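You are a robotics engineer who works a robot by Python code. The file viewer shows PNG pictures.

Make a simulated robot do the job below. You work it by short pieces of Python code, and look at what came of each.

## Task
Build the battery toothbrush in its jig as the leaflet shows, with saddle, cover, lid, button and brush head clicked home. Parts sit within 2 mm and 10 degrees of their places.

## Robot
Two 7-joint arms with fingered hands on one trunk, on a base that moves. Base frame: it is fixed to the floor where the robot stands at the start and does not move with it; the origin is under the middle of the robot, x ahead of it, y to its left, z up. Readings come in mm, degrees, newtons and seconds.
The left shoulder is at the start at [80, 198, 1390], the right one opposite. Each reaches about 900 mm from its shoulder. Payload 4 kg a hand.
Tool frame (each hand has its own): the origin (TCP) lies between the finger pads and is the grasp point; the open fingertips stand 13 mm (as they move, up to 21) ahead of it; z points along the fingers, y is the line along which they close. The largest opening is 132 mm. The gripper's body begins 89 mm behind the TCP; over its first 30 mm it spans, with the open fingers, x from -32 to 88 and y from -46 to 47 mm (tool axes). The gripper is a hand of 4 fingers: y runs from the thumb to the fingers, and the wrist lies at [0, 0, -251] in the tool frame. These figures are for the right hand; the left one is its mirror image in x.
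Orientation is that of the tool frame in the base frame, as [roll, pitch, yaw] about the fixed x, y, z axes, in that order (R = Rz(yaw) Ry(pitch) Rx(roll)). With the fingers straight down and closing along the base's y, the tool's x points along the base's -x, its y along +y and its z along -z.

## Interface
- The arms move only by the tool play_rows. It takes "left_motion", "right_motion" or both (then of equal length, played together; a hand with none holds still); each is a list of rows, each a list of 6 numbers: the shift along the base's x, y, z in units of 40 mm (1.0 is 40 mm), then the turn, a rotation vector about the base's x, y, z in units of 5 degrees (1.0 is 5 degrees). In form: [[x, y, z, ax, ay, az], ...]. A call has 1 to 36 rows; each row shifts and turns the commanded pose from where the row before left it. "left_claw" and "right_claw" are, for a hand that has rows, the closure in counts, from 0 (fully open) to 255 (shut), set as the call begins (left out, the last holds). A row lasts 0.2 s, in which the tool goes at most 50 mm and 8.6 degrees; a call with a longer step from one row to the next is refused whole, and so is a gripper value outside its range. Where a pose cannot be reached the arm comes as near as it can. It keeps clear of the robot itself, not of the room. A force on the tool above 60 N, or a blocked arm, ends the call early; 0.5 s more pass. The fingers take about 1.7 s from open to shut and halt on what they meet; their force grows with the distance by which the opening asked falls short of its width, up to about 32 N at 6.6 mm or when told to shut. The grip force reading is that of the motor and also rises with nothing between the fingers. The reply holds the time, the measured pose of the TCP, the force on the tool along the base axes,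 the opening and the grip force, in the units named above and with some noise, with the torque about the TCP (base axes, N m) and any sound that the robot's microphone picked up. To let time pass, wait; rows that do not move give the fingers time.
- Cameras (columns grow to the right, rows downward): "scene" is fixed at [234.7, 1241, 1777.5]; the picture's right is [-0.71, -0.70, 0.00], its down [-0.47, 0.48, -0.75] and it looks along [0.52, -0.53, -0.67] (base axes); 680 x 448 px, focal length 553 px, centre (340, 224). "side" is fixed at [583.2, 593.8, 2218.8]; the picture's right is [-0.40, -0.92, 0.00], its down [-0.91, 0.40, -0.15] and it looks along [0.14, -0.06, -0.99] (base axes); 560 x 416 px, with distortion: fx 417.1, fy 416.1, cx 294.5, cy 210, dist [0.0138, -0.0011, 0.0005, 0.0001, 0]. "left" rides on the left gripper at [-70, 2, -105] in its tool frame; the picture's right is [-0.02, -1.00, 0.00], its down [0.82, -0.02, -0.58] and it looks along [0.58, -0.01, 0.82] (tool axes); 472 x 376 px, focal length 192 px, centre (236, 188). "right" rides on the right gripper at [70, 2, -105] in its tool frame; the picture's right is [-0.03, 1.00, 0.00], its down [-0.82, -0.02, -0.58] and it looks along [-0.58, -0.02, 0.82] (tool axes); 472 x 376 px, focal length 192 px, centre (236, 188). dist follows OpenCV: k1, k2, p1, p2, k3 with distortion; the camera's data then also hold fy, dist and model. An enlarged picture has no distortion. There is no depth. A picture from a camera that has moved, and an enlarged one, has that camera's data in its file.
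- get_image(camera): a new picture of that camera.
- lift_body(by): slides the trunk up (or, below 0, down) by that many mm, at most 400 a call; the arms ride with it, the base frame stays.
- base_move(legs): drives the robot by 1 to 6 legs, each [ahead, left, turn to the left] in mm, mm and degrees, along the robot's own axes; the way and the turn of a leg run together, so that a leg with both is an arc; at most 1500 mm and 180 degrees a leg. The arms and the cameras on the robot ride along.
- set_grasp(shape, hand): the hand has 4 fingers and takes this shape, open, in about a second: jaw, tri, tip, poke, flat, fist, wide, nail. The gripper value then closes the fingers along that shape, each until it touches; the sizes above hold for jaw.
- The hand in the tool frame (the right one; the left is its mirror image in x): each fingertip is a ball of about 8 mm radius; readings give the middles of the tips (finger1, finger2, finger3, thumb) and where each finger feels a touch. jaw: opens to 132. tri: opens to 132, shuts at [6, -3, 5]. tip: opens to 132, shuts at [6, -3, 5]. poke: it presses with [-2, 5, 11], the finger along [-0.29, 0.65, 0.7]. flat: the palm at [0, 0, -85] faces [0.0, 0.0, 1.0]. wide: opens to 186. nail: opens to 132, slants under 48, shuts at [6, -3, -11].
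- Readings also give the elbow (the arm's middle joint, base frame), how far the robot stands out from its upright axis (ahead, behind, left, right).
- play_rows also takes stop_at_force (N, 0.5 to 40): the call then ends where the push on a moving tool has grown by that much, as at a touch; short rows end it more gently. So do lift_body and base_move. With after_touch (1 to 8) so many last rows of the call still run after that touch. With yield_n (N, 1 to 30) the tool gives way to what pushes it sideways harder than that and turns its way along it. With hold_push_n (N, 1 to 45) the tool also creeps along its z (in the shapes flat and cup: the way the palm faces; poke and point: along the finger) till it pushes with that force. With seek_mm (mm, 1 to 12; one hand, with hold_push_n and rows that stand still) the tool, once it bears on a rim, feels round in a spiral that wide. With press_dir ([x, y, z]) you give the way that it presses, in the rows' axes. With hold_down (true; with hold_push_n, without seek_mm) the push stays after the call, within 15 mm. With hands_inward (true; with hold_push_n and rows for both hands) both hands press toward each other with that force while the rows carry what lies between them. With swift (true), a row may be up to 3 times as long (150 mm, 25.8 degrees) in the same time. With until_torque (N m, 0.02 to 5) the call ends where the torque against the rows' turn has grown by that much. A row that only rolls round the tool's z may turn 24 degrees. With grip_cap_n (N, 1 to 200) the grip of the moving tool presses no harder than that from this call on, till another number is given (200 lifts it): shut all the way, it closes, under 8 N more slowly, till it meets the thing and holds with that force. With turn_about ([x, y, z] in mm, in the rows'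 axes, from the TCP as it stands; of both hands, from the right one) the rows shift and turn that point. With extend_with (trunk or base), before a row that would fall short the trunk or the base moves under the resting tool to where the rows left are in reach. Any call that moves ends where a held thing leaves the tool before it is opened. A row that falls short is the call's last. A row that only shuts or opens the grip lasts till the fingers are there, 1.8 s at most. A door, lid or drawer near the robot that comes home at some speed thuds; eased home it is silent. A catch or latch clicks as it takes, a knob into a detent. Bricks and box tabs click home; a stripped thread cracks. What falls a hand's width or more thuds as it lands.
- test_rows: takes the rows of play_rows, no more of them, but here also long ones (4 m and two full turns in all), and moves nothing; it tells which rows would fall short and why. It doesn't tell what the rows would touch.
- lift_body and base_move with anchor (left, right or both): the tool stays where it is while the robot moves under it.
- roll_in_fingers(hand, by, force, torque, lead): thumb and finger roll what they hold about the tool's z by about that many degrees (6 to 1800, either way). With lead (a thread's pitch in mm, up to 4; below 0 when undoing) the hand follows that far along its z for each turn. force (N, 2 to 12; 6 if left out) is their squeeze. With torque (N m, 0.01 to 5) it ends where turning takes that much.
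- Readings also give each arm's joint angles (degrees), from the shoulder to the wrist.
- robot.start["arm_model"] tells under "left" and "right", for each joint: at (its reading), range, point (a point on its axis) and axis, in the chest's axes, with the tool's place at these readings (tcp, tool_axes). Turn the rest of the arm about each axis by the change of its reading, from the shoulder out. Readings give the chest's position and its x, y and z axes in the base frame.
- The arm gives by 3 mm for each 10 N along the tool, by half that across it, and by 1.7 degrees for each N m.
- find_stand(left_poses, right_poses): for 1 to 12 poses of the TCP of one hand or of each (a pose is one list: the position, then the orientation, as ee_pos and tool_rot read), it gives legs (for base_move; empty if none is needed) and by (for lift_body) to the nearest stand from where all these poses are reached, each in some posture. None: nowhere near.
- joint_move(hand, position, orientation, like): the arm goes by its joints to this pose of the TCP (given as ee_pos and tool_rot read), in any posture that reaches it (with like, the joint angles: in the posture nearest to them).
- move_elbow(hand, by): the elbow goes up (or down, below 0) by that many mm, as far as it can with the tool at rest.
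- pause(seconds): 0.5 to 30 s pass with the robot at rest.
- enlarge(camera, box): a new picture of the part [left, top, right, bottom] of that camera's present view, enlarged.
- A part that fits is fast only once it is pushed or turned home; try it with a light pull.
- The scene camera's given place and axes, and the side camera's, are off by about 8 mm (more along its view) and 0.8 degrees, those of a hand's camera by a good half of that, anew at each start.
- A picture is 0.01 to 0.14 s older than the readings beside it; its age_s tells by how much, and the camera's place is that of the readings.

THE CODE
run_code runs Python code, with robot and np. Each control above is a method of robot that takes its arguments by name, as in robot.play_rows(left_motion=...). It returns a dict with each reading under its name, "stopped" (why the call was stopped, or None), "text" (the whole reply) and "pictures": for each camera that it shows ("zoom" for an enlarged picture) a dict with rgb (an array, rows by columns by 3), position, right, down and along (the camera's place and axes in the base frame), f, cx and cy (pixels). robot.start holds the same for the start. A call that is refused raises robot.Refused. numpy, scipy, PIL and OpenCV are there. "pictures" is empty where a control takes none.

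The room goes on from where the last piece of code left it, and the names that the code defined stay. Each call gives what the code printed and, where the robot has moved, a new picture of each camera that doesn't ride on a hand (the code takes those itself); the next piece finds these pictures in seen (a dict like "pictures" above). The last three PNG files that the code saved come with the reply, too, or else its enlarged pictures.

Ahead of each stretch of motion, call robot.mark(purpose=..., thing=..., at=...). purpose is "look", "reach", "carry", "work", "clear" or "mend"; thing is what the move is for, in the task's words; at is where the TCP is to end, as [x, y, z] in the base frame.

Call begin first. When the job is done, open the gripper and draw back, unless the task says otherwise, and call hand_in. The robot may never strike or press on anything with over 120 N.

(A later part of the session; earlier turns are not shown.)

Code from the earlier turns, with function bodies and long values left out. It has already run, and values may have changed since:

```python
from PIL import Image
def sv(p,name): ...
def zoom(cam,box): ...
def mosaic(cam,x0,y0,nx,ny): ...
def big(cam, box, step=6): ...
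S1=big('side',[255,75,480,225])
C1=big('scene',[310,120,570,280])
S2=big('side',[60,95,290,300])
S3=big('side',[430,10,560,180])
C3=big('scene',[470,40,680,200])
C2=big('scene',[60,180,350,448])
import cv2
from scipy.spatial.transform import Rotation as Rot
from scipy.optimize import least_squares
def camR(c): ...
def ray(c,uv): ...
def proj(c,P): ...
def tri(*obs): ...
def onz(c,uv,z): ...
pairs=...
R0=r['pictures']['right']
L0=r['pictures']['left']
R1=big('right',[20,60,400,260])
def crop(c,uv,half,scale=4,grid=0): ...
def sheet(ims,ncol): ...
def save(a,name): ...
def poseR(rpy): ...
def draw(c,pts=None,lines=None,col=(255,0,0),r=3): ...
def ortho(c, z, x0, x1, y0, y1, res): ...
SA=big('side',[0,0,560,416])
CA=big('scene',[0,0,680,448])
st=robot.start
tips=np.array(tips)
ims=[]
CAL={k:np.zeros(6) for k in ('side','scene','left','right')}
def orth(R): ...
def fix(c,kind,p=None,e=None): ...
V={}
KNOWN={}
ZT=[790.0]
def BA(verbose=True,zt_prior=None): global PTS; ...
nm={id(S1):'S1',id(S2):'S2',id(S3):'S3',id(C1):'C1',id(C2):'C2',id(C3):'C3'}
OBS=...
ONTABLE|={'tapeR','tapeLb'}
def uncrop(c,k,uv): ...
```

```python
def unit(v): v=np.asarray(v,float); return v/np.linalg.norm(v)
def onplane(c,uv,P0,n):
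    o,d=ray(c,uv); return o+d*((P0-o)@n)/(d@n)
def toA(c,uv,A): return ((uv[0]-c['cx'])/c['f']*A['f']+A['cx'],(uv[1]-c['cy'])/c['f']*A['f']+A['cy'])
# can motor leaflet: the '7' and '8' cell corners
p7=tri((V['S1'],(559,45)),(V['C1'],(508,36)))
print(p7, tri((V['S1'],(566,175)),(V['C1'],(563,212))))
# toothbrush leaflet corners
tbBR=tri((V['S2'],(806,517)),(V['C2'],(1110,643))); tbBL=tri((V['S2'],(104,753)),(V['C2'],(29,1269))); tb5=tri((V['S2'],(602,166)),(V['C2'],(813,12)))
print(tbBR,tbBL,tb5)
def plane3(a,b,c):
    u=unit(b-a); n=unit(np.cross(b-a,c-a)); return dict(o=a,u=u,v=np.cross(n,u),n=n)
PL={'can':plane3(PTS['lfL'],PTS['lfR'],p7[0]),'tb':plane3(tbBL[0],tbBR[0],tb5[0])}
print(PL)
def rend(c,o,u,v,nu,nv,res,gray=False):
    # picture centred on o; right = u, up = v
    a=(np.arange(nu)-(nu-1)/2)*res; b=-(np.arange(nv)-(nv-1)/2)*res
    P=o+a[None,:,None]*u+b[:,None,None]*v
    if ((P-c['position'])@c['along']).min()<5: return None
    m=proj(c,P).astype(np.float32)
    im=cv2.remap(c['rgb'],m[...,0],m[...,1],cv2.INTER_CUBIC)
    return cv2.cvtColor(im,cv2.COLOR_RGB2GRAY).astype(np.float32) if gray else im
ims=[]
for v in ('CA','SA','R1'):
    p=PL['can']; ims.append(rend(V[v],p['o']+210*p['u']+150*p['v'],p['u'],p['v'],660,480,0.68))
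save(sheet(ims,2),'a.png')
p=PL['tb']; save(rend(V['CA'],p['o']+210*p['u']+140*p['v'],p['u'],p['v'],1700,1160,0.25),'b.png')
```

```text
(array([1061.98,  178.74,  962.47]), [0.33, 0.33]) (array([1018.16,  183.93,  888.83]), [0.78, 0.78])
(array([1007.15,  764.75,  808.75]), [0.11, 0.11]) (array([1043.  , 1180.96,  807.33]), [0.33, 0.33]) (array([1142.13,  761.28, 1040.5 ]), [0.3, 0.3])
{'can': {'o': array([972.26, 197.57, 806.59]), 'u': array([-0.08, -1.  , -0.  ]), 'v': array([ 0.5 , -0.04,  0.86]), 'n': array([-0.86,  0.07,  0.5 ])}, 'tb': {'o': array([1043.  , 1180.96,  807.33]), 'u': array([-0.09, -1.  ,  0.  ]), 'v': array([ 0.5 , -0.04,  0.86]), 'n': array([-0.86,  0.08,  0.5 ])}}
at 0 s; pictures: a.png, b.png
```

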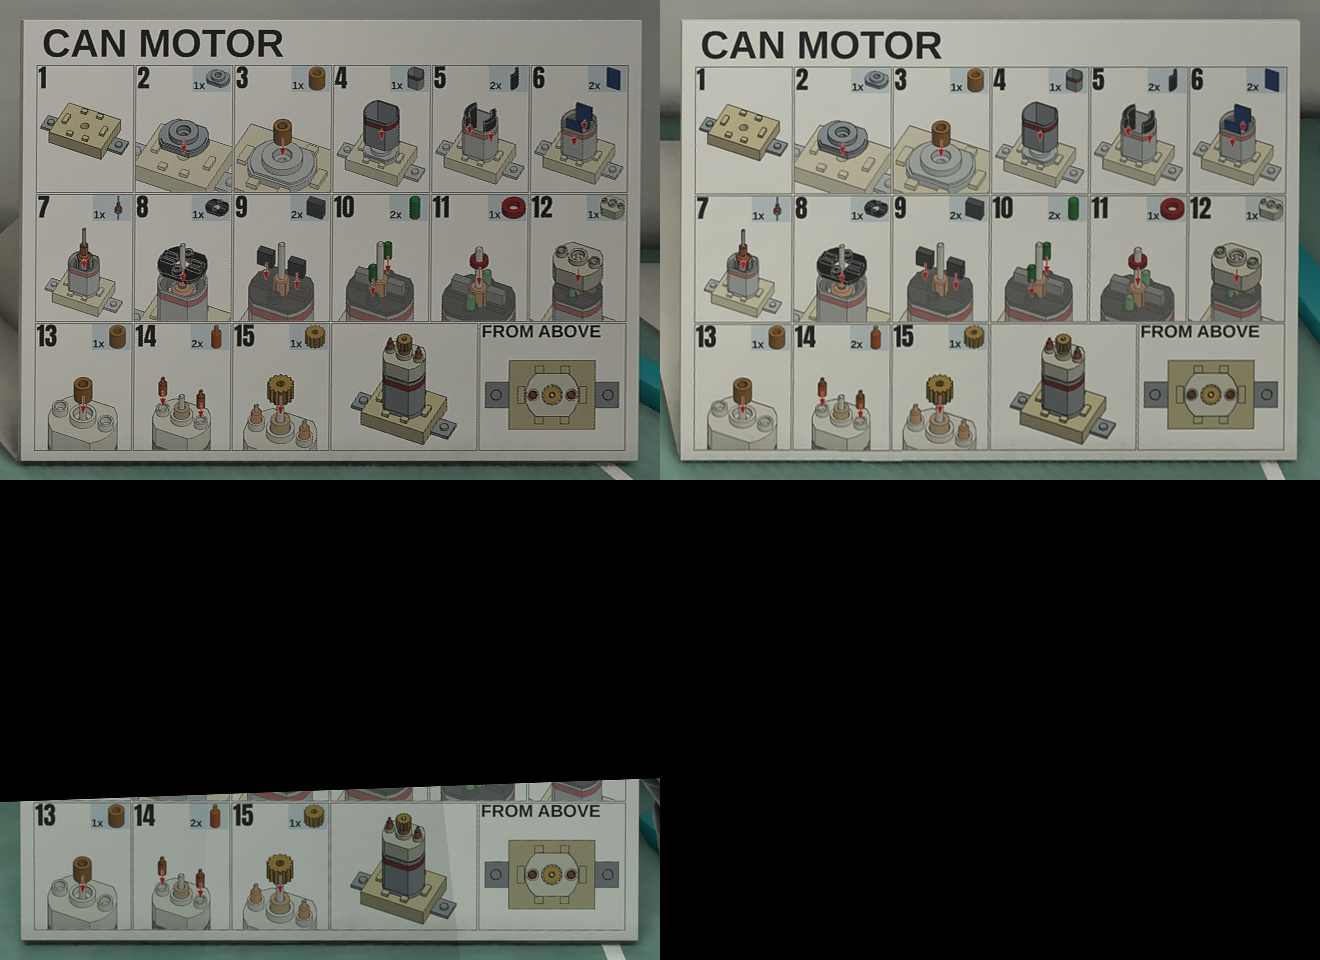

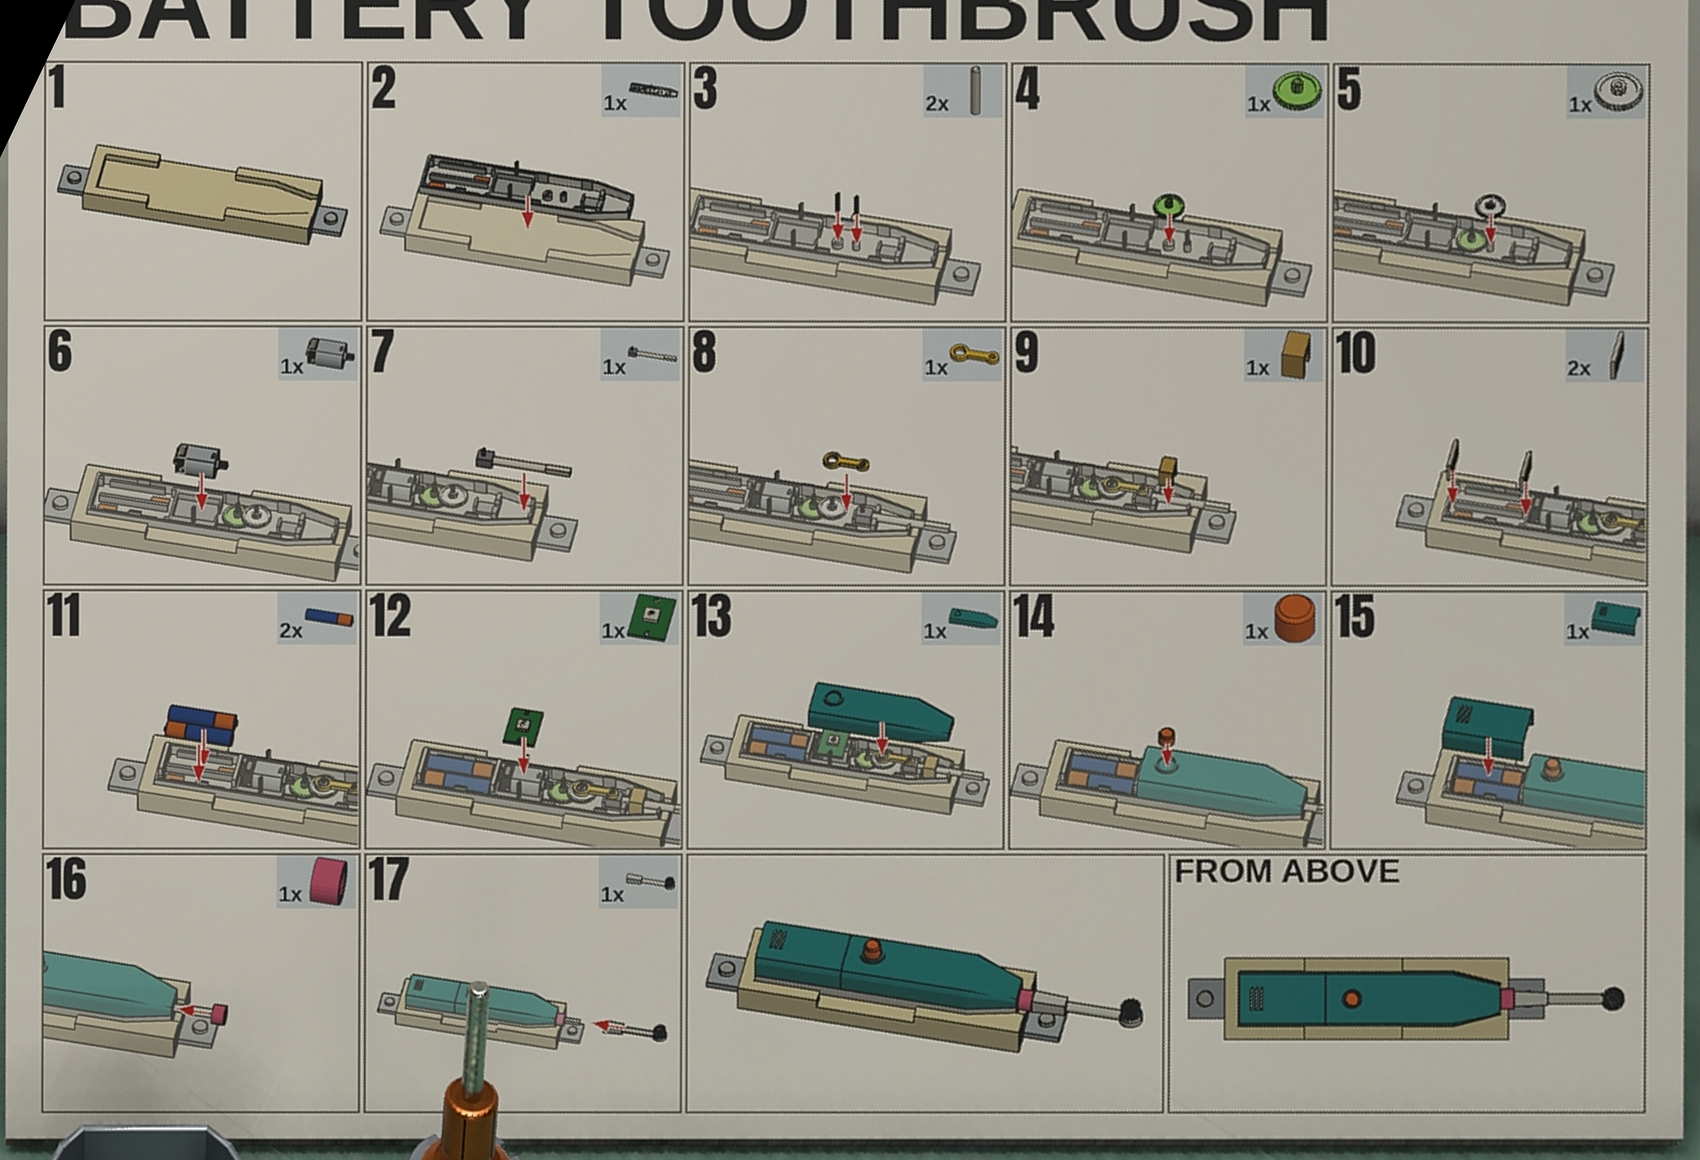

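```python
LM={}
EX,EY,EZ=np.eye(3)
def addLM(name,ref,P,u,v,size,res,sig,thr,hp=0):
    uv=proj(V[ref],P); h,w=V[ref]['rgb'].shape[:2]
    if not(20<uv[0]<w-20 and 20<uv[1]<h-20): return
    LM[name]=dict(ref=ref,uv=uv,P=np.array(P,float),u=u,v=v,size=size,res=res,sig=sig,thr=thr,hp=hp)
    OBS.append((ref,name,uv[0],uv[1],sig))
def prep(g,hp,bl=0.8):
    g=np.log(g+5)
    g=cv2.GaussianBlur(g,(0,0),bl)
    return g-cv2.GaussianBlur(g,(0,0),hp) if hp else g
def match(view,search=6,names=None):
    c=V[view]; n=0; h,w=c['rgb'].shape[:2]
    OBS[:]=[o for o in OBS if not(o[0]==view and o[1] in LM and LM[o[1]]['ref']!=view and (names is None or o[1] in names))]
    for name,l in LM.items():
        if l['ref']==view or (names is not None and name not in names): continue
        nn=np.cross(l['u'],l['v'])
        P=onplane(V[l['ref']],l['uv'],PTS.get(name,l['P']),nn)
        if (P-c['position'])@c['along']<30: continue
        if unit(c['position']-P)@nn<0.3: continue
        uv=proj(c,P)
        if not(20<uv[0]<w-20 and 20<uv[1]<h-20): continue
        N=int(l['size']/l['res'])|1; s=int(search/l['res'])+2; pad=8
        a=rend(V[l['ref']],P,l['u'],l['v'],N+2*pad,N+2*pad,l['res'],True); b=rend(c,P,l['u'],l['v'],N+2*s+2*pad,N+2*s+2*pad,l['res'],True)
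        if a is None or b is None or (b<1).mean()>0.02: continue
        a=prep(a,l['hp'])[pad:-pad,pad:-pad]; b=prep(b,l['hp'])[pad:-pad,pad:-pad]
        m=cv2.matchTemplate(b,a,cv2.TM_CCOEFF_NORMED); i,j=np.unravel_index(m.argmax(),m.shape)
        if m[i,j]<l['thr'] or i in(0,m.shape[0]-1) or j in (0,m.shape[1]-1): continue
        w3=m[i-1:i+2,j-1:j+2].astype(float)
        g=np.array([w3[1,2]-w3[1,0],w3[2,1]-w3[0,1]])/2; xy=(w3[2,2]+w3[0,0]-w3[0,2]-w3[2,0])/4
        H=np.array([[w3[1,2]+w3[1,0]-2*w3[1,1],xy],[xy,w3[2,1]+w3[0,1]-2*w3[1,1]]]); ev=np.linalg.eigvalsh(-H)
        if ev[0]<0.15*ev[1]: continue
        d=-np.linalg.solve(H,g)
        if np.abs(d).max()>1: continue
        Q=P+(j+d[0]-s)*l['res']*l['u']-(i+d[1]-s)*l['res']*l['v']
        uv=proj(c,Q); OBS.append((view,name,uv[0],uv[1],l['sig'])); n+=1
    return n
for pn in ('can','tb'):
    p=PL[pn]; o=p['o']+210*p['u']+150*p['v']; g=rend(V['CA'],o,p['u'],p['v'],800,560,0.5,True)
    cs=cv2.goodFeaturesToTrack(cv2.GaussianBlur(g,(0,0),1),70,0.05,40,blockSize=15)[:,0]
    for k,(a,b) in enumerate(cs):
        addLM(pn+str(k),'CA',o+(a-399.5)*.5*p['u']-(b-279.5)*.5*p['v'],p['u'],p['v'],20,0.4,0.6,0.75,6)
# bench texture patches where the bench is bare in both fixed views
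oa=ortho(V['CA'],ZT[0],600,1300,-500,1250,1.0); ob=ortho(V['SA'],ZT[0],600,1300,-500,1250,1.0)
def bare(o):
    f=cv2.GaussianBlur(o.astype(np.float32),(0,0),1); s=f.sum(2)+1
    m=(f[...,1]/s>0.37)&(f[...,1]/s<0.44)&(f[...,0]/s<0.31)&(f[...,0]/s>0.22)&(s>215)
    return m
mk=cv2.erode((bare(oa)&bare(ob)).astype(np.uint8),np.ones((47,47),np.uint8))
k=0
for i in range(0,700,12):
    for j in range(0,1750,12):
        if mk[i,j]:
            P=np.array([1300-i,1250-j,ZT[0]])
            if P[0]<690+0.085*P[1]+20: continue
            addLM('t%d'%k,'SA',P,EX,EY,36,0.6,1.5,0.7,10); ONTABLE.add('t%d'%k); k+=1
            mk[max(0,i-30):i+31,max(0,j-30):j+31]=0
print(k)
for v in ('SA','CA','R1'): print(v,match(v))
BA()
```

```text
78
SA 140
CA 60
R1 29
side [ 2.53 -0.8   6.54  0.03 -0.49 -0.38] sd [1.51 2.59 3.05 0.11 0.05 0.12]
scene [-1.99 -2.81 17.85 -0.35 -0.23  0.2 ] sd [2.51 1.63 3.16 0.07 0.1  0.09]
left [0. 0. 0. 0. 0. 0.] sd [3.   3.   5.   0.35 0.35 0.35]
right [-0.81  0.03 -3.52 -0.54  0.29  0.19] sd [1.76 1.61 1.34 0.17 0.15 0.12]
zt 800.0893730452578 1.8072928036032854 its 2
C1 11 med 0.36 p90 1.24 
C2 7 med 0.11 p90 0.63 
C3 3 med 0.2 p90 0.61 
CA 204 med 0.08 p90 0.31 
R1 37 med 0.12 p90 0.58 [-0.01 -0.01  0.01 -0.01  0.01 -0.  ]
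S1 12 med 0.42 p90 1.02 
S2 7 med 0.15 p90 0.81 
S3 2 med 0.53 p90 0.77 
SA 204 med 0.11 p90 0.34
at 0 s; pictures: none, as the robot has not moved
```

```python
def T(v1,u1,v2,u2): return tri((V[v1],u1),(V[v2],u2))
def unc(ctr,half,scale,uv):
    hw,hh=(half,half) if np.isscalar(half) else half
    return (round(ctr[0]-hw)+uv[0]/scale, round(ctr[1]-hh)+uv[1]/scale)
hs=lambda uv: unc((345,205),(150,135),2.5,uv); hc=lambda uv: unc((305,395),(150,135),2.5,(uv[0]-750,uv[1]))
H={}
for k,a,b in [('rearL',(434,651),(1365,531)),('rearR',(562,597),(1478,455)),('noseL',(185,53),(774,151)),('noseR',(255,25),(839,114)),
              ('boss1',(329,279),(1046,291)),('boss2',(308,229),(998,249)),('postL',(333,369),(1107,307)),('postR',(425,330),(1193,252))]:
    H[k],e=T('S1',hs(a),'C1',hc(b)); print(k,H[k],e)
print('len',np.linalg.norm((H['rearL']+H['rearR']-H['noseL']-H['noseR'])/2),'w',np.linalg.norm(H['rearL']-H['rearR']))
print('leg foot',onz(V['R1'],(885,170),0),onz(V['R1'],(900,195),0),onz(V['R1'],(868,152),0))
print('bench front',onz(V['S1'],(300,893),800),onz(V['S1'],(1128,605),800),onz(V['S2'],(200,1218),800))
print('bench back',onz(V['S1'],(10,142),800),onz(V['S1'],(445,10),800),onz(V['S2'],(700,180),800))
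save(sheet([crop(V['SA'],(2700,2050),(600,440),0.6),crop(V['CA'],(3300,2000),(780,680),0.42)],2),'a.png')
AM=robot.start['arm_model']
def fk(h,q):
    m=AM[h]; R=np.eye(3); t=np.zeros(3); pts=[]
    for i in range(7):
        p=np.array(m['point'][i]); pts.append(R@p+t)
        Ri=Rot.from_rotvec(unit(m['axis'][i])*np.radians(q[i]-m['at'][i])).as_matrix()
        t=R@(p-Ri@p)+t; R=R@Ri
    return R@np.array(m['tcp'])+t, R@np.array(m['tool_axes']).T, np.array(pts)
print(fk('right',AM['right']['at']))
ROWS=lambda d,n: [[d[0]/40/n,d[1]/40/n,d[2]/40/n,0,0,0]]*n
print(robot.test_rows(right_motion=ROWS((200,0,-100),2))['text'])
print(robot.find_stand(right_poses=[[1088,295,806,180,0,180],[795,200,820,180,0,85],[795,200,820,180,0,-95],[823,450,815,180,0,-95]])['text'])
```

```text
rearL [1003.16  307.02  810.6 ] [0.32, 0.32]
rearR [1003.74  273.91  809.35] [0.13, 0.13]
noseL [1162.79  299.59  810.55] [0.11, 0.11]
noseR [1162.8   281.33  809.95] [0.01, 0.01]
boss1 [1098.76  290.58  805.88] [0.24, 0.24]
boss2 [1111.02  290.84  809.49] [0.06, 0.06]
postL [1072.11  302.61  822.79] [0.07, 0.07]
postR [1071.96  278.93  823.11] [0.09, 0.09]
len 159.3441517098134 w 33.14091095019757
leg foot [ 705.49 -382.33    0.  ] [ 726.9  -372.95    0.  ] [ 690.21 -394.72    0.  ]
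bench front [717.72 480.22 800.  ] [674.87 -30.46 800.  ] [ 776.29 1219.83  800.  ]
bench back [1200.73  452.41  800.  ] [1171.51  178.86  800.  ] [1222.85  745.13  800.  ]
(array([ 629.3,   10.4, -293.4]), array([[-1.,  0.,  0.],
       [ 0.,  1.,  0.],
       [-0.,  0., -1.]]), array([[  76.4, -199. ,  100.2],
       [  76.6, -198.9,    0.1],
       [ 196.5, -153.5, -108.4],
       [ 354.9,  -93.5, -136.5],
       [ 452. ,  -56.7, -128.6],
       [ 628.3,   10.1,  -42. ],
       [ 628.6,   10.2, -112. ]]))
right hand would fall short: row 1, 2 (row 1: the arm is stretched; short by 50.0 mm and 0.0 degrees; no clear posture reaches the last pose from here; it does with the base 200.0 mm ahead and 0.0 to the left and the trunk moved by -150.0; with extend_with the robot looks for a place from which the rows are in reach)
right fingertips at the last pose, as now bent (base frame): [[815.0, 85.0, 990.0], [851.0, 85.0, 990.0], [851.0, -63.0, 990.0], [815.0, -63.0, 990.0]]
legs: [[600.0, 300.0, 0.0]]
by: -100.0
at 0 s; pictures: scene, side, a.png
```

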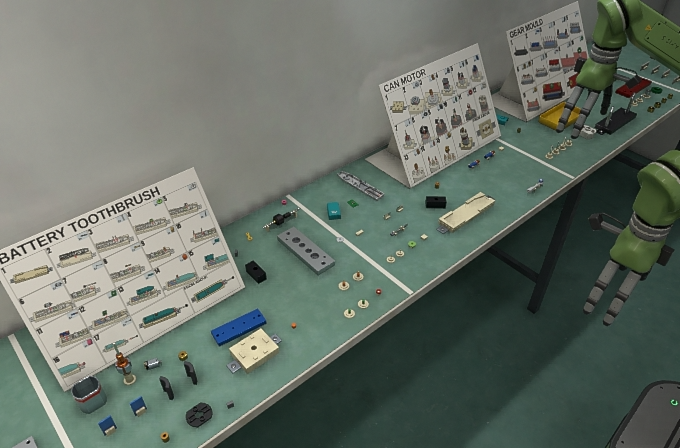

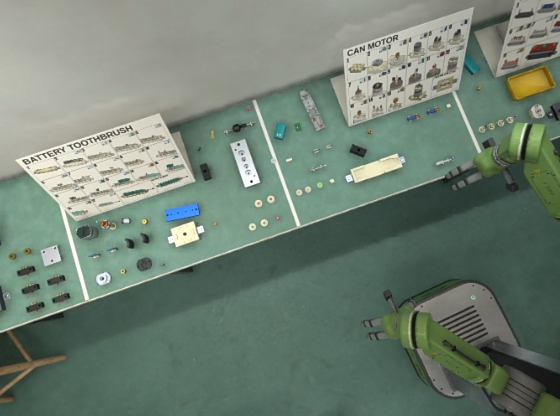

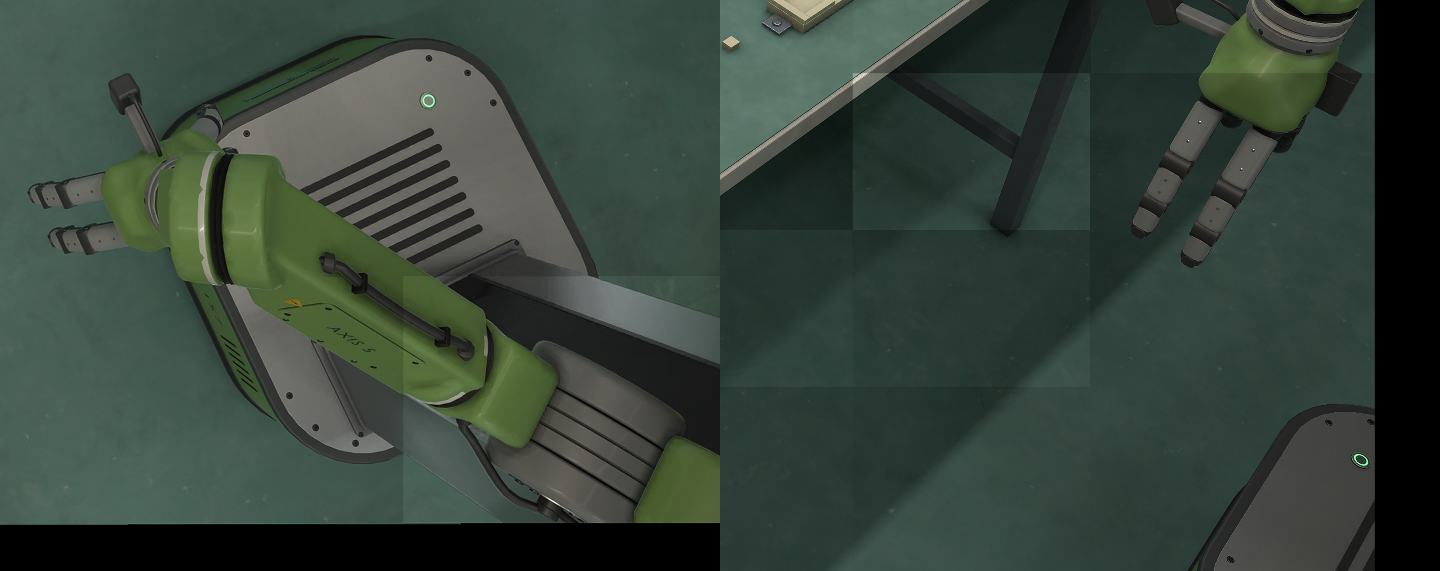

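```python
def Rdown(camdir,hand='right',tilt=0):
    # hand pointing down, its camera on the side camdir (deg, base frame)
    a=np.radians(camdir); x=np.array([np.cos(a),np.sin(a),0])*(1 if hand=='right' else -1); z=np.array([0,0,-1.])
    return np.array([x,np.cross(z,x),z]).T
def ik(h,P,R,base,cz,q0):
    Rb=Rot.from_euler('z',base[2],degrees=True).as_matrix()
    Pc=Rb.T@(np.array(P,float)-[base[0],base[1],cz])-[3.6,1.5,0]; Rc=Rb.T@R
    rg=np.array(AM[h]['range'])
    def f(q):
        p,r,_=fk(h,q); return np.concatenate([p-Pc,200*Rot.from_matrix(r@Rc.T).as_rotvec(),0.01*(q-q0)])
    s=least_squares(f,np.clip(q0,rg[:,0]+2.1,rg[:,1]-2.1),bounds=(rg[:,0]+2,rg[:,1]-2))
    return s.x,np.linalg.norm(s.fun[:6]),fk(h,s.x)[2][:,2]+cz
q0=np.array(AM['right']['at'])
for base,cz in [((480,420,-4.8),1290),((450,420,-4.8),1240),((400,330,-4.8),1290)]:
    print(base,cz)
    for nme,P,cd in [('hous',(1075,290,806),180),('jig',(795,190,825),85),('jig-',(795,190,825),-95),('jigup',(795,190,900),85),('pin',(825,450,812),-95),('wgear',(967,489,805),-95),('pcb',(1044,361,805),180),('bat',(900,-90,812),-95)]:
        q,e,zz=ik('right',P,Rdown(cd),base,cz,q0); print('  ',nme,q.round(0),round(e,1),zz[2:5].round(0))
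print(onz(V['SA'],(2100+130/.6,1610+190/.6),300),onz(V['SA'],(2100+380/.6,1610+37/.6),300))
```

```text
(480, 420, -4.8) 1290
   hous [-13.  33.   9.  57. 138. 122.  56.] 0.0 [1149. 1048. 1026.]
   jig [  1. -23.  22. 119. 108. 162. 106.] 0.0 [1136.  967.  980.]
   jig- [  1. -39.  47. 103. 122. 145. -59.] 0.0 [1159.  999. 1001.]
   jigup [  1. -51.  73.  96. 108. 162. 106.] 0.0 [1184. 1042. 1055.]
   pin [-44. -11.  34.  88. 122. 145. -13.] 0.0 [1125.  985.  987.]
   wgear [-38.  22.  18.  62. 135. 128.  -8.] 0.0 [1134. 1029. 1013.]
   pcb [-21.  29.  10.  62. 136. 126.  62.] 0.0 [1143. 1035. 1018.]
   bat [ 36.   8.  36.  60. 133. 130. -83.] 0.0 [1124. 1027. 1015.]
(450, 420, -4.8) 1240
   hous [-12.  40.   9.  52. 135. 127.  52.] 0.0 [1112. 1031. 1015.]
   jig [  1. -38.  61.  95. 108. 162. 107.] 0.0 [1108.  967.  980.]
   jig- [  1. -45.  71.  87. 118. 150. -63.] 0.0 [1121.  987.  993.]
   jigup [  1. -56.  93.  81. 108. 162. 107.] 4.8 [1145. 1034. 1049.]
   pin [-42. -14.  53.  74. 117. 152. -21.] 0.0 [1077.  971.  978.]
   wgear [-36.  26.  23.  56. 130. 134. -14.] 0.0 [1090. 1008. 1000.]
   pcb [-20.  36.  11.  57. 132. 132.  57.] 0.0 [1104. 1016. 1005.]
   bat [ 34.  10.  46.  50. 129. 135. -84.] 0.0 [1075. 1012. 1005.]
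(400, 330, -4.8) 1290
   hous [-20.  69. -12.  19. 155.  86.  80.] 18.0 [1231. 1170. 1111.]
   jig [-16.  -7.  19. 105. 108. 162. 123.] 0.0 [1123.  967.  980.]
   jig- [-16. -22.  46.  87. 121. 146. -43.] 0.0 [1134.  997.  999.]
   jigup [-16. -31.  72.  77. 108. 162. 123.] 0.0 [1146. 1042. 1055.]
   pin [-47.  17.  21.  67. 131. 133.  -2.] 0.0 [1130. 1019. 1010.]
   wgear [-41.  69. -12.  19. 154.  87.  15.] 10.5 [1230. 1169. 1110.]
   pcb [-27.  69. -12.  19. 155.  87.  87.] 13.9 [1230. 1169. 1110.]
   bat [ 22.  14.  30.  59. 133. 129. -68.] 0.0 [1127. 1031. 1017.]
[212.39 279.4  300.  ] [251.82 -93.07 300.  ]
at 0 s; pictures: none, as the robot has not moved
```

```python
ST=dict(robot.start); LOG=[]
def upd(r):
    for k,v in r.items():
        if k!='pictures': ST[k]=v
    LOG.append({k:v for k,v in r.items() if k!='pictures'}); return r
def pos(h): return np.array(ST[h+'_ee_pos'],float)
def rot(h): return poseR(ST[h+'_tool_rot'])
def rpy(R): return Rot.from_matrix(R).as_euler('xyz',degrees=True)
def show(h,extra=''):
    print(h,'t',ST['time'],'pos',pos(h),'rot',ST[h+'_tool_rot'],'F',ST[h+'_ft_force'],'T',ST[h+'_ft_torque'],'w',ST[h+'_width'],'g',ST[h+'_grip_force'],'stop:',ST['stopped'],extra)
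    known=('time','left_','right_','trunk','robot x','stands','chest')
    for l in ST['text'].split('\n'):
        if l.strip() and (not l.startswith(known) or 'touch' in l or 'mean' in l): print('   >',l)
def curve(P0,R0,wps,step=40,rstep=7.5,n=None,blend=40,ease=True):
    # wps: list of (P,R or None); smooth path with rounded corners and eased ends
    Ps=[np.array(P0,float)];Rs=[R0]
    for P,R in wps: Ps.append(np.array(P,float));Rs.append(Rs[-1] if R is None else R)
    DP=[];DR=[]
    for i in range(len(wps)):
        w=Rot.from_matrix(Rs[i+1]@Rs[i].T).as_rotvec(); d=Ps[i+1]-Ps[i]
        m=max(1,int(np.ceil(40*max(np.linalg.norm(d)/step,np.degrees(np.linalg.norm(w))/rstep))))
        DP+=[d/m]*m; DR+=[w/m]*m
    DP=np.array(DP);DR=np.array(DR)
    k=max(1,int(40*blend/step)) if len(wps)>1 else 1
    if ease: k=max(k,min(60,len(DP)//2))
    ker=np.ones(k)/k
    DP=np.stack([np.convolve(DP[:,j],ker) for j in range(3)],1);DR=np.stack([np.convolve(DR[:,j],ker) for j in range(3)],1)
    N=n or max(1,int(np.ceil(len(DP)/40)))
    CP=np.vstack([np.zeros(3),np.cumsum(DP,0)])+Ps[0]
    CR=[R0]
    for w in Rot.from_rotvec(DR).as_matrix(): CR.append(w@CR[-1])
    ii=np.round(np.linspace(0,len(DP),N+1)).astype(int)
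    P=[CP[i] for i in ii];R=[CR[i] for i in ii]; R[-1]=Rs[-1]
    return [list(map(float,np.concatenate([(P[i+1]-P[i])/40,np.degrees(Rot.from_matrix(R[i+1]@R[i].T).as_rotvec())/5]))) for i in range(N)]
def rows(h,wps,**k): return curve(pos(h),rot(h),wps,**k)
def claw(w): return int(np.clip(round(255*(1-w/132)),0,255))
Z6=[0.]*6
def play(h,rw,c=None,quiet=False,**k):
    a={h+'_motion':rw}
    if c is not None: a[h+'_claw']=int(c)
    r=upd(robot.play_rows(**a,**k))
    if not quiet: show(h)
    return r
def go(h,wps,c=None,step=40,rstep=7.5,blend=40,quiet=False,**k):
    return play(h,rows(h,wps,step=step,rstep=rstep,blend=blend),c,quiet,**k)
def test(h,wps,**k): print(robot.test_rows(**{h+'_motion':rows(h,wps,**k)})['text'])
def mark(p,t,at): robot.mark(purpose=p,thing=t,at=[round(float(x),1) for x in at])
ql=np.array(AM['left']['at']); 
for base,cz in [((455,110,-4.8),1290)]:
    for nme,P,cd,q7 in [('hous',(1075,290,806),180,-50),('housup',(1075,290,900),180,-50),('jig',(795,190,825),85,50),('jig-',(795,190,825),-95,-100),('jigup',(795,190,900),85,50),('pin',(825,450,812),-95,-100),('wgear',(967,489,805),-95,-100)]:
        q,e,zz=ik('left',P,Rdown(cd,'left'),base,cz,np.array([0,0,40,70,70,-140,q7])); print('  ',nme,q.round(0),round(e,1),zz[2:5].round(0))
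wl=[((430,300,1040),Rdown(92,'left')),((500,215,1075),Rdown(184.8,'left'))]
wr=[((300,-320,1060),Rdown(-90,'right'))]
rl=rows('left',wl); rr=rows('right',wr,n=len(rl)); print(len(rl),np.abs(rl).max(0),np.abs(rr).max(0))
print(robot.test_rows(left_motion=rl,right_motion=rr)['text'])
```

```text
hous [   4.   24.   22.   51.   42. -122.  -47.] 0.0 [1138. 1049. 1027.]
   housup [   4.   22.   36.   52.   57. -144.  -32.] 0.0 [1135. 1077. 1078.]
   jig [ -20.  -21.   23.  116.   73. -162.  -88.] 0.0 [1134.  967.  980.]
   jig- [ -20.  -51.   72.   83.   47. -130.   67.] 0.0 [1185. 1040. 1028.]
   jigup [ -20.  -48.   74.   92.   73. -162.  -88.] 0.0 [1178. 1042. 1055.]
   pin [  34.  -36.   61.   79.   49. -133.   15.] 0.0 [1154. 1018. 1009.]
   wgear [  29.    1.   46.   54.   44. -126.   15.] 0.0 [1123. 1034. 1017.]
27 [0.14 0.18 0.07 0.   0.   1.46] [0.35 0.35 0.03 0.   0.   0.75]
left hand would fall short: row 8, 9, 10, 11, 12, 13, 14, 15, 16, 17, 18, 19, 20, 21, 22, 23, 24, 25, 26 (row 8: joint 3, 7 at its end (1 is at the shoulder); short by 6.0 mm and 4.0 degrees; another posture of the arm reaches the last pose; with extend_with the robot looks for a place from which the rows are in reach)
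right hand would fall short: row 14, 15, 16, 17, 18, 20, 23, 24, 25, 26, 27 (row 14: joint 3, 6 at its end (1 is at the shoulder); short by 10.0 mm and 2.0 degrees; no clear posture reaches the last pose from here; it does with the base 0.0 mm ahead and 200.0 to the left; it does with the tool turned by [0.0, -30.0, 0.0] degrees about the base axes; with extend_with the robot looks for a place from which the rows are in reach)
left fingertips at the last pose, as now bent (base frame): [[487.0, 140.0, 1072.0], [522.0, 143.0, 1072.0], [510.0, 290.0, 1072.0], [474.0, 287.0, 1072.0]]
right fingertips at the last pose, as now bent (base frame): [[225.0, -338.0, 1058.0], [225.0, -302.0, 1058.0], [373.0, -303.0, 1058.0], [373.0, -339.0, 1058.0]]
at 0 s; pictures: scene, side
```

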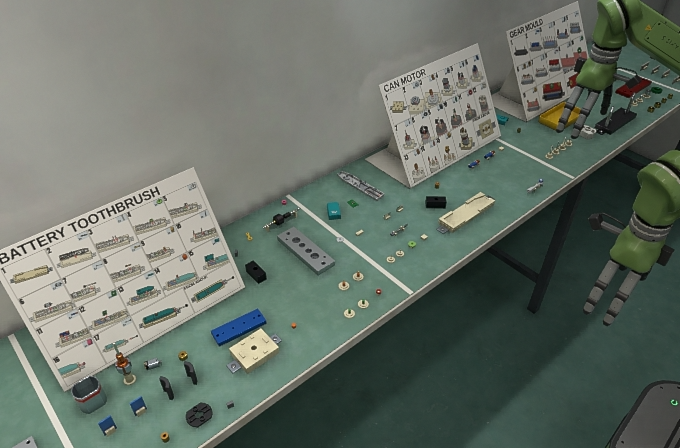

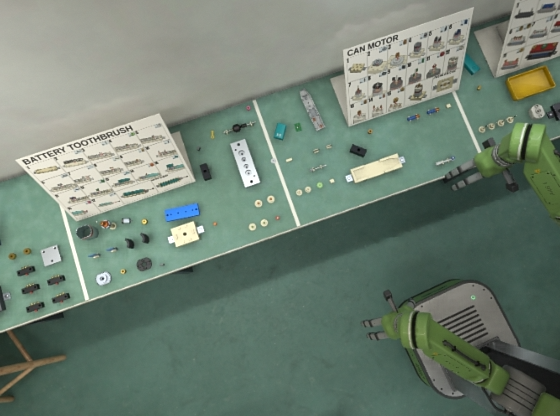

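```python
wl=[((445,300,1030),Rdown(-88,'left')),((530,215,1055),Rdown(184.8,'left'))]
wr=[((370,-320,1030),Rdown(-85,'right'))]
rl=rows('left',wl); rr=rows('right',wr,n=len(rl))
t=robot.test_rows(left_motion=rl,right_motion=rr); print(t['text'])
if 'short' not in t['text']:
    mark('reach','housing',(1074,290,807))
    r=upd(robot.play_rows(left_motion=rl,right_motion=rr,left_claw=claw(60)))
    print(r['text'])
    print(r['pictures'].keys())
```

```text
right hand would fall short: row 22, 23, 24 (row 22: the arm would meet the robot's body; short by 20.0 mm and 4.0 degrees; no clear posture reaches the last pose from here; it does with the base 0.0 mm ahead and 100.0 to the left; it does with the tool turned by [1.0, -15.0, 0.0] degrees about the base axes; with extend_with the robot looks for a place from which the rows are in reach)
left fingertips at the last pose, as now bent (base frame): [[517.0, 140.0, 1051.0], [553.0, 143.0, 1051.0], [540.0, 290.0, 1050.0], [505.0, 287.0, 1050.0]]
right fingertips at the last pose, as now bent (base frame): [[297.0, -345.0, 1027.0], [294.0, -310.0, 1027.0], [441.0, -297.0, 1027.0], [444.0, -333.0, 1027.0]]
at 0 s; pictures: scene, side
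```

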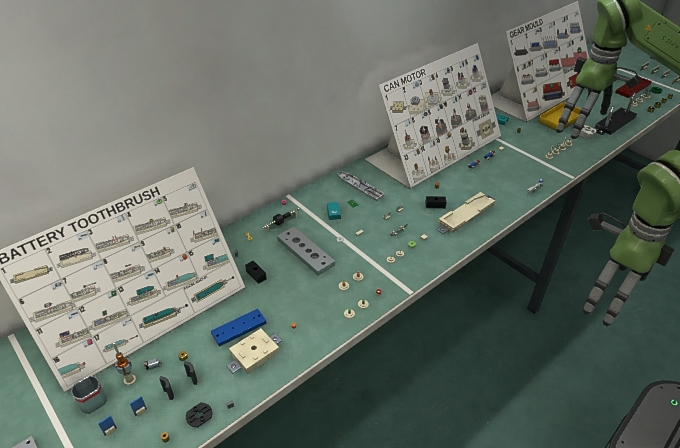

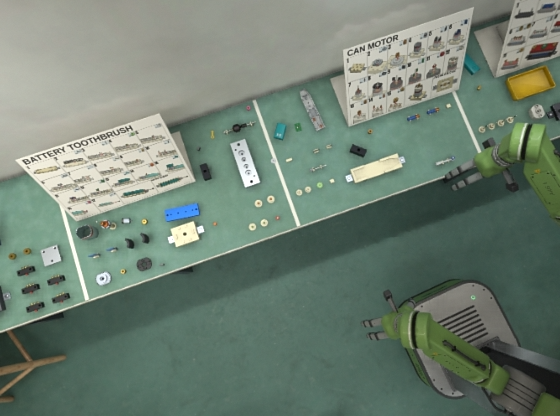

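```python
ok=False
for P in [(390,-300,1030),(400,-280,1030),(410,-300,1030),(420,-260,1030)]:
    rr=rows('right',[(P,Rdown(-85,'right'))],n=len(rl))
    t=robot.test_rows(left_motion=rl,right_motion=rr)['text']
    if 'short' not in t: ok=True; print(P,t); break
if ok:
    mark('reach','housing',(1074,290,807))
    r=upd(robot.play_rows(left_motion=rl,right_motion=rr,left_claw=claw(60)))
    print(r['text'])
    r=upd(robot.lift_body(by=-100)); show('left'); show('right'); print(ST['chest position'],ST['stands out'])
    r=upd(robot.base_move(legs=[[455,110,-4.8]])); print(r['text'])
```

```text
(410, -300, 1030) every row is in reach
left fingertips at the last pose, as now bent (base frame): [[517.0, 140.0, 1051.0], [553.0, 143.0, 1051.0], [540.0, 290.0, 1050.0], [505.0, 287.0, 1050.0]]
right fingertips at the last pose, as now bent (base frame): [[338.0, -325.0, 1027.0], [335.0, -289.0, 1027.0], [482.0, -277.0, 1027.0], [485.0, -313.0, 1027.0]]
time: 6.2
left_ee_pos: [528.1, 215.8, 1055.8]
left_tool_rot: [-179.8, 0.0, 4.6]
left_ft_force: [0.3, 0.1, 0.3]
left_ft_torque: [-0.01, -0.01, 0.0]
left_width: 59.8
left_grip_force: 0.1
left_shape: jaw
left_fingertips: [[-17.4, 37.8, 4.4], [18.3, 38.0, 4.6], [17.0, -38.2, 4.5], [-17.1, -37.3, 4.7]]
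left_joint angles: [2.2, -3.1, 72.9, 48.7, 75.3, -165.1, -12.2]
left_elbow: [240.0, 203.5, 1193.3]
right_ee_pos: [410.9, -300.1, 1032.4]
right_tool_rot: [180.0, 0.2, -85.3]
right_ft_force: [-0.6, 0.3, 0.9]
right_ft_torque: [-0.01, 0.0, 0.0]
right_width: 131.8
right_grip_force: 0.1
right_shape: jaw
right_fingertips: [[17.5, 74.0, 5.5], [-18.0, 73.8, 5.3], [-18.1, -73.6, 4.9], [18.2, -74.6, 4.3]]
right_joint angles: [17.5, -40.3, 95.9, 58.4, 117.4, 151.1, -84.9]
right_elbow: [128.5, -211.9, 1191.5]
left joints allow a turn about the tool's z of: [150.0, -200.0]
right joints allow a turn about the tool's z of: [260.0, -80.0]
trunk travel left (down, up): [-800.0, 40.0]
robot x, y, heading: [-1.3, 0.7, 0.1]
stands out: [584.0, 275.0, 286.0, 396.0]
chest position: [2.8, -1.3, 1385.5]
chest axes: [[1.0, 0.0, -0.0018], [0.0, 1.0, 0.0002], [0.0018, -0.0002, 1.0]]
left t 8.0 pos [528.1 213.7 954.4] rot [-179.8, 0.1, 4.6] F [0.8, 0.0, -0.3] T [-0.01, 0.0, -0.01] w 59.8 g 0.0 stop: None 
right t 8.0 pos [ 409.3 -301.2  933. ] rot [180.0, 0.2, -85.3] F [-0.4, -0.5, -0.8] T [0.0, 0.01, 0.01] w 131.8 g 0.1 stop: None 
[2.2, 0.1, 1289.2] [584.0, 275.0, 286.0, 397.0]
time: 11.3
left_ee_pos: [1003.7, 262.5, 956.7]
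left_tool_rot: [-179.9, -0.2, 0.1]
left_ft_force: [0.6, -0.1, 0.3]
left_ft_torque: [0.01, -0.02, -0.01]
left_width: 59.8
left_grip_force: 0.2
left_shape: jaw
left_fingertips: [[-17.4, 37.8, 4.4], [18.3, 38.0, 4.6], [17.0, -38.2, 4.5], [-17.1, -37.3, 4.7]]
left_joint angles: [2.2, -3.2, 72.3, 49.1, 74.4, -164.2, -13.0]
left_elbow: [719.1, 274.7, 1094.3]
right_ee_pos: [843.3, -242.0, 933.7]
right_tool_rot: [-179.9, 0.3, -89.9]
right_ft_force: [0.2, 0.0, -0.1]
right_ft_torque: [0.03, 0.03, 0.03]
right_width: 131.8
right_grip_force: 0.0
right_shape: jaw
right_fingertips: [[17.5, 74.0, 5.5], [-18.0, 73.8, 5.3], [-18.1, -73.6, 4.9], [18.2, -74.6, 4.3]]
right_joint angles: [17.6, -39.3, 93.5, 60.4, 116.0, 152.7, -86.3]
right_elbow: [573.6, -131.6, 1089.2]
trunk travel left (down, up): [-699.0, 141.0]
robot x, y, heading: [464.9, 94.9, -4.9]
stands out: [582.0, 275.0, 286.0, 397.0]
chest position: [462.3, 91.9, 1289.2]
chest axes: [[0.9967, -0.0816, -0.0002], [0.0816, 0.9967, 0.0003], [0.0001, -0.0003, 1.0]]
at 11 s; pictures: scene, side
```

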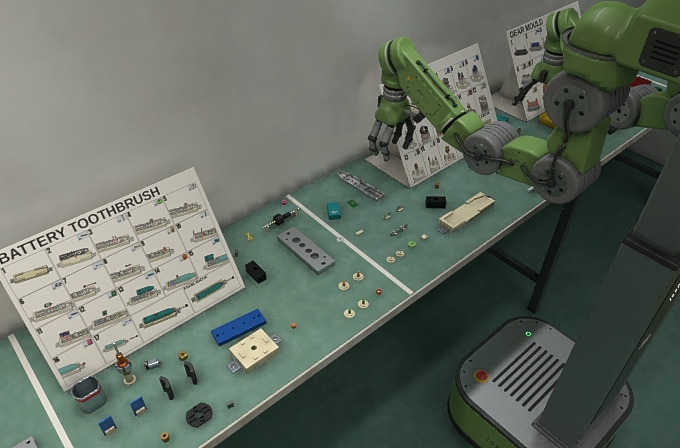

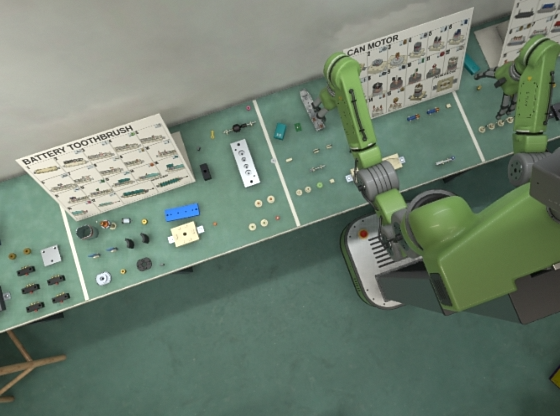

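```python
def snap(name,cam,box=None,step=6):
    box=box or {'left':[0,0,472,310],'right':[0,0,472,310]}[cam]
    c=big(cam,box,step); V[name]=fix(c,cam)
    if cam in('left','right'): V[name]['tcp']=pos(cam); V[name]['toolR']=rot(cam)
    return V[name]
def small(c,s):
    d=dict(c); d['rgb']=cv2.resize(c['rgb'],None,fx=s,fy=s,interpolation=cv2.INTER_AREA); d['f']=c['f']*s; d['cx']=(c['cx']+.5)*s-.5; d['cy']=(c['cy']+.5)*s-.5; return d
snap('L2','left'); snap('R2','right')
for v,h in(('L2','left'),('R2','right')):
    c=V[v]; print(v,rot(h).T@(c['pos0']-pos(h)),(c['R0']@rot(h)).round(4).tolist())
for v,h in(('L0',L0),('R0',R0)):
    hh={'L0':'left','R0':'right'}[v]; R=poseR(robot.start[hh+'_tool_rot']); print(v,R.T@(h['position']-robot.start[hh+'_ee_pos']),(camR(h)@R).round(4).tolist())
print(match('L2',12),match('R2',12))
save(small(V['L2'],0.5),'a.png'); save(small(V['R2'],0.4),'b.png')
```

```text
L2 [ -68.34    0.3  -104.94] [[-0.0241, -0.9997, -0.0006], [0.8173, -0.0194, -0.5758], [0.5757, -0.0143, 0.8176]]
R2 [  68.95    1.94 -105.07] [[-0.028, 0.9996, 0.0009], [-0.8183, -0.0224, -0.5743], [-0.5741, -0.0168, 0.8186]]
L0 [ -68.52    2.1  -106.02] [[-0.0254, -0.9997, -0.0004], [0.8165, -0.0204, -0.5769], [0.5768, -0.0151, 0.8168]]
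R0 [  67.9     2.09 -106.7 ] [[-0.0256, 0.9997, 0.0017], [-0.8169, -0.02, -0.5765], [-0.5763, -0.0161, 0.8171]]
8 18
at 11 s; pictures: a.png, b.png
```

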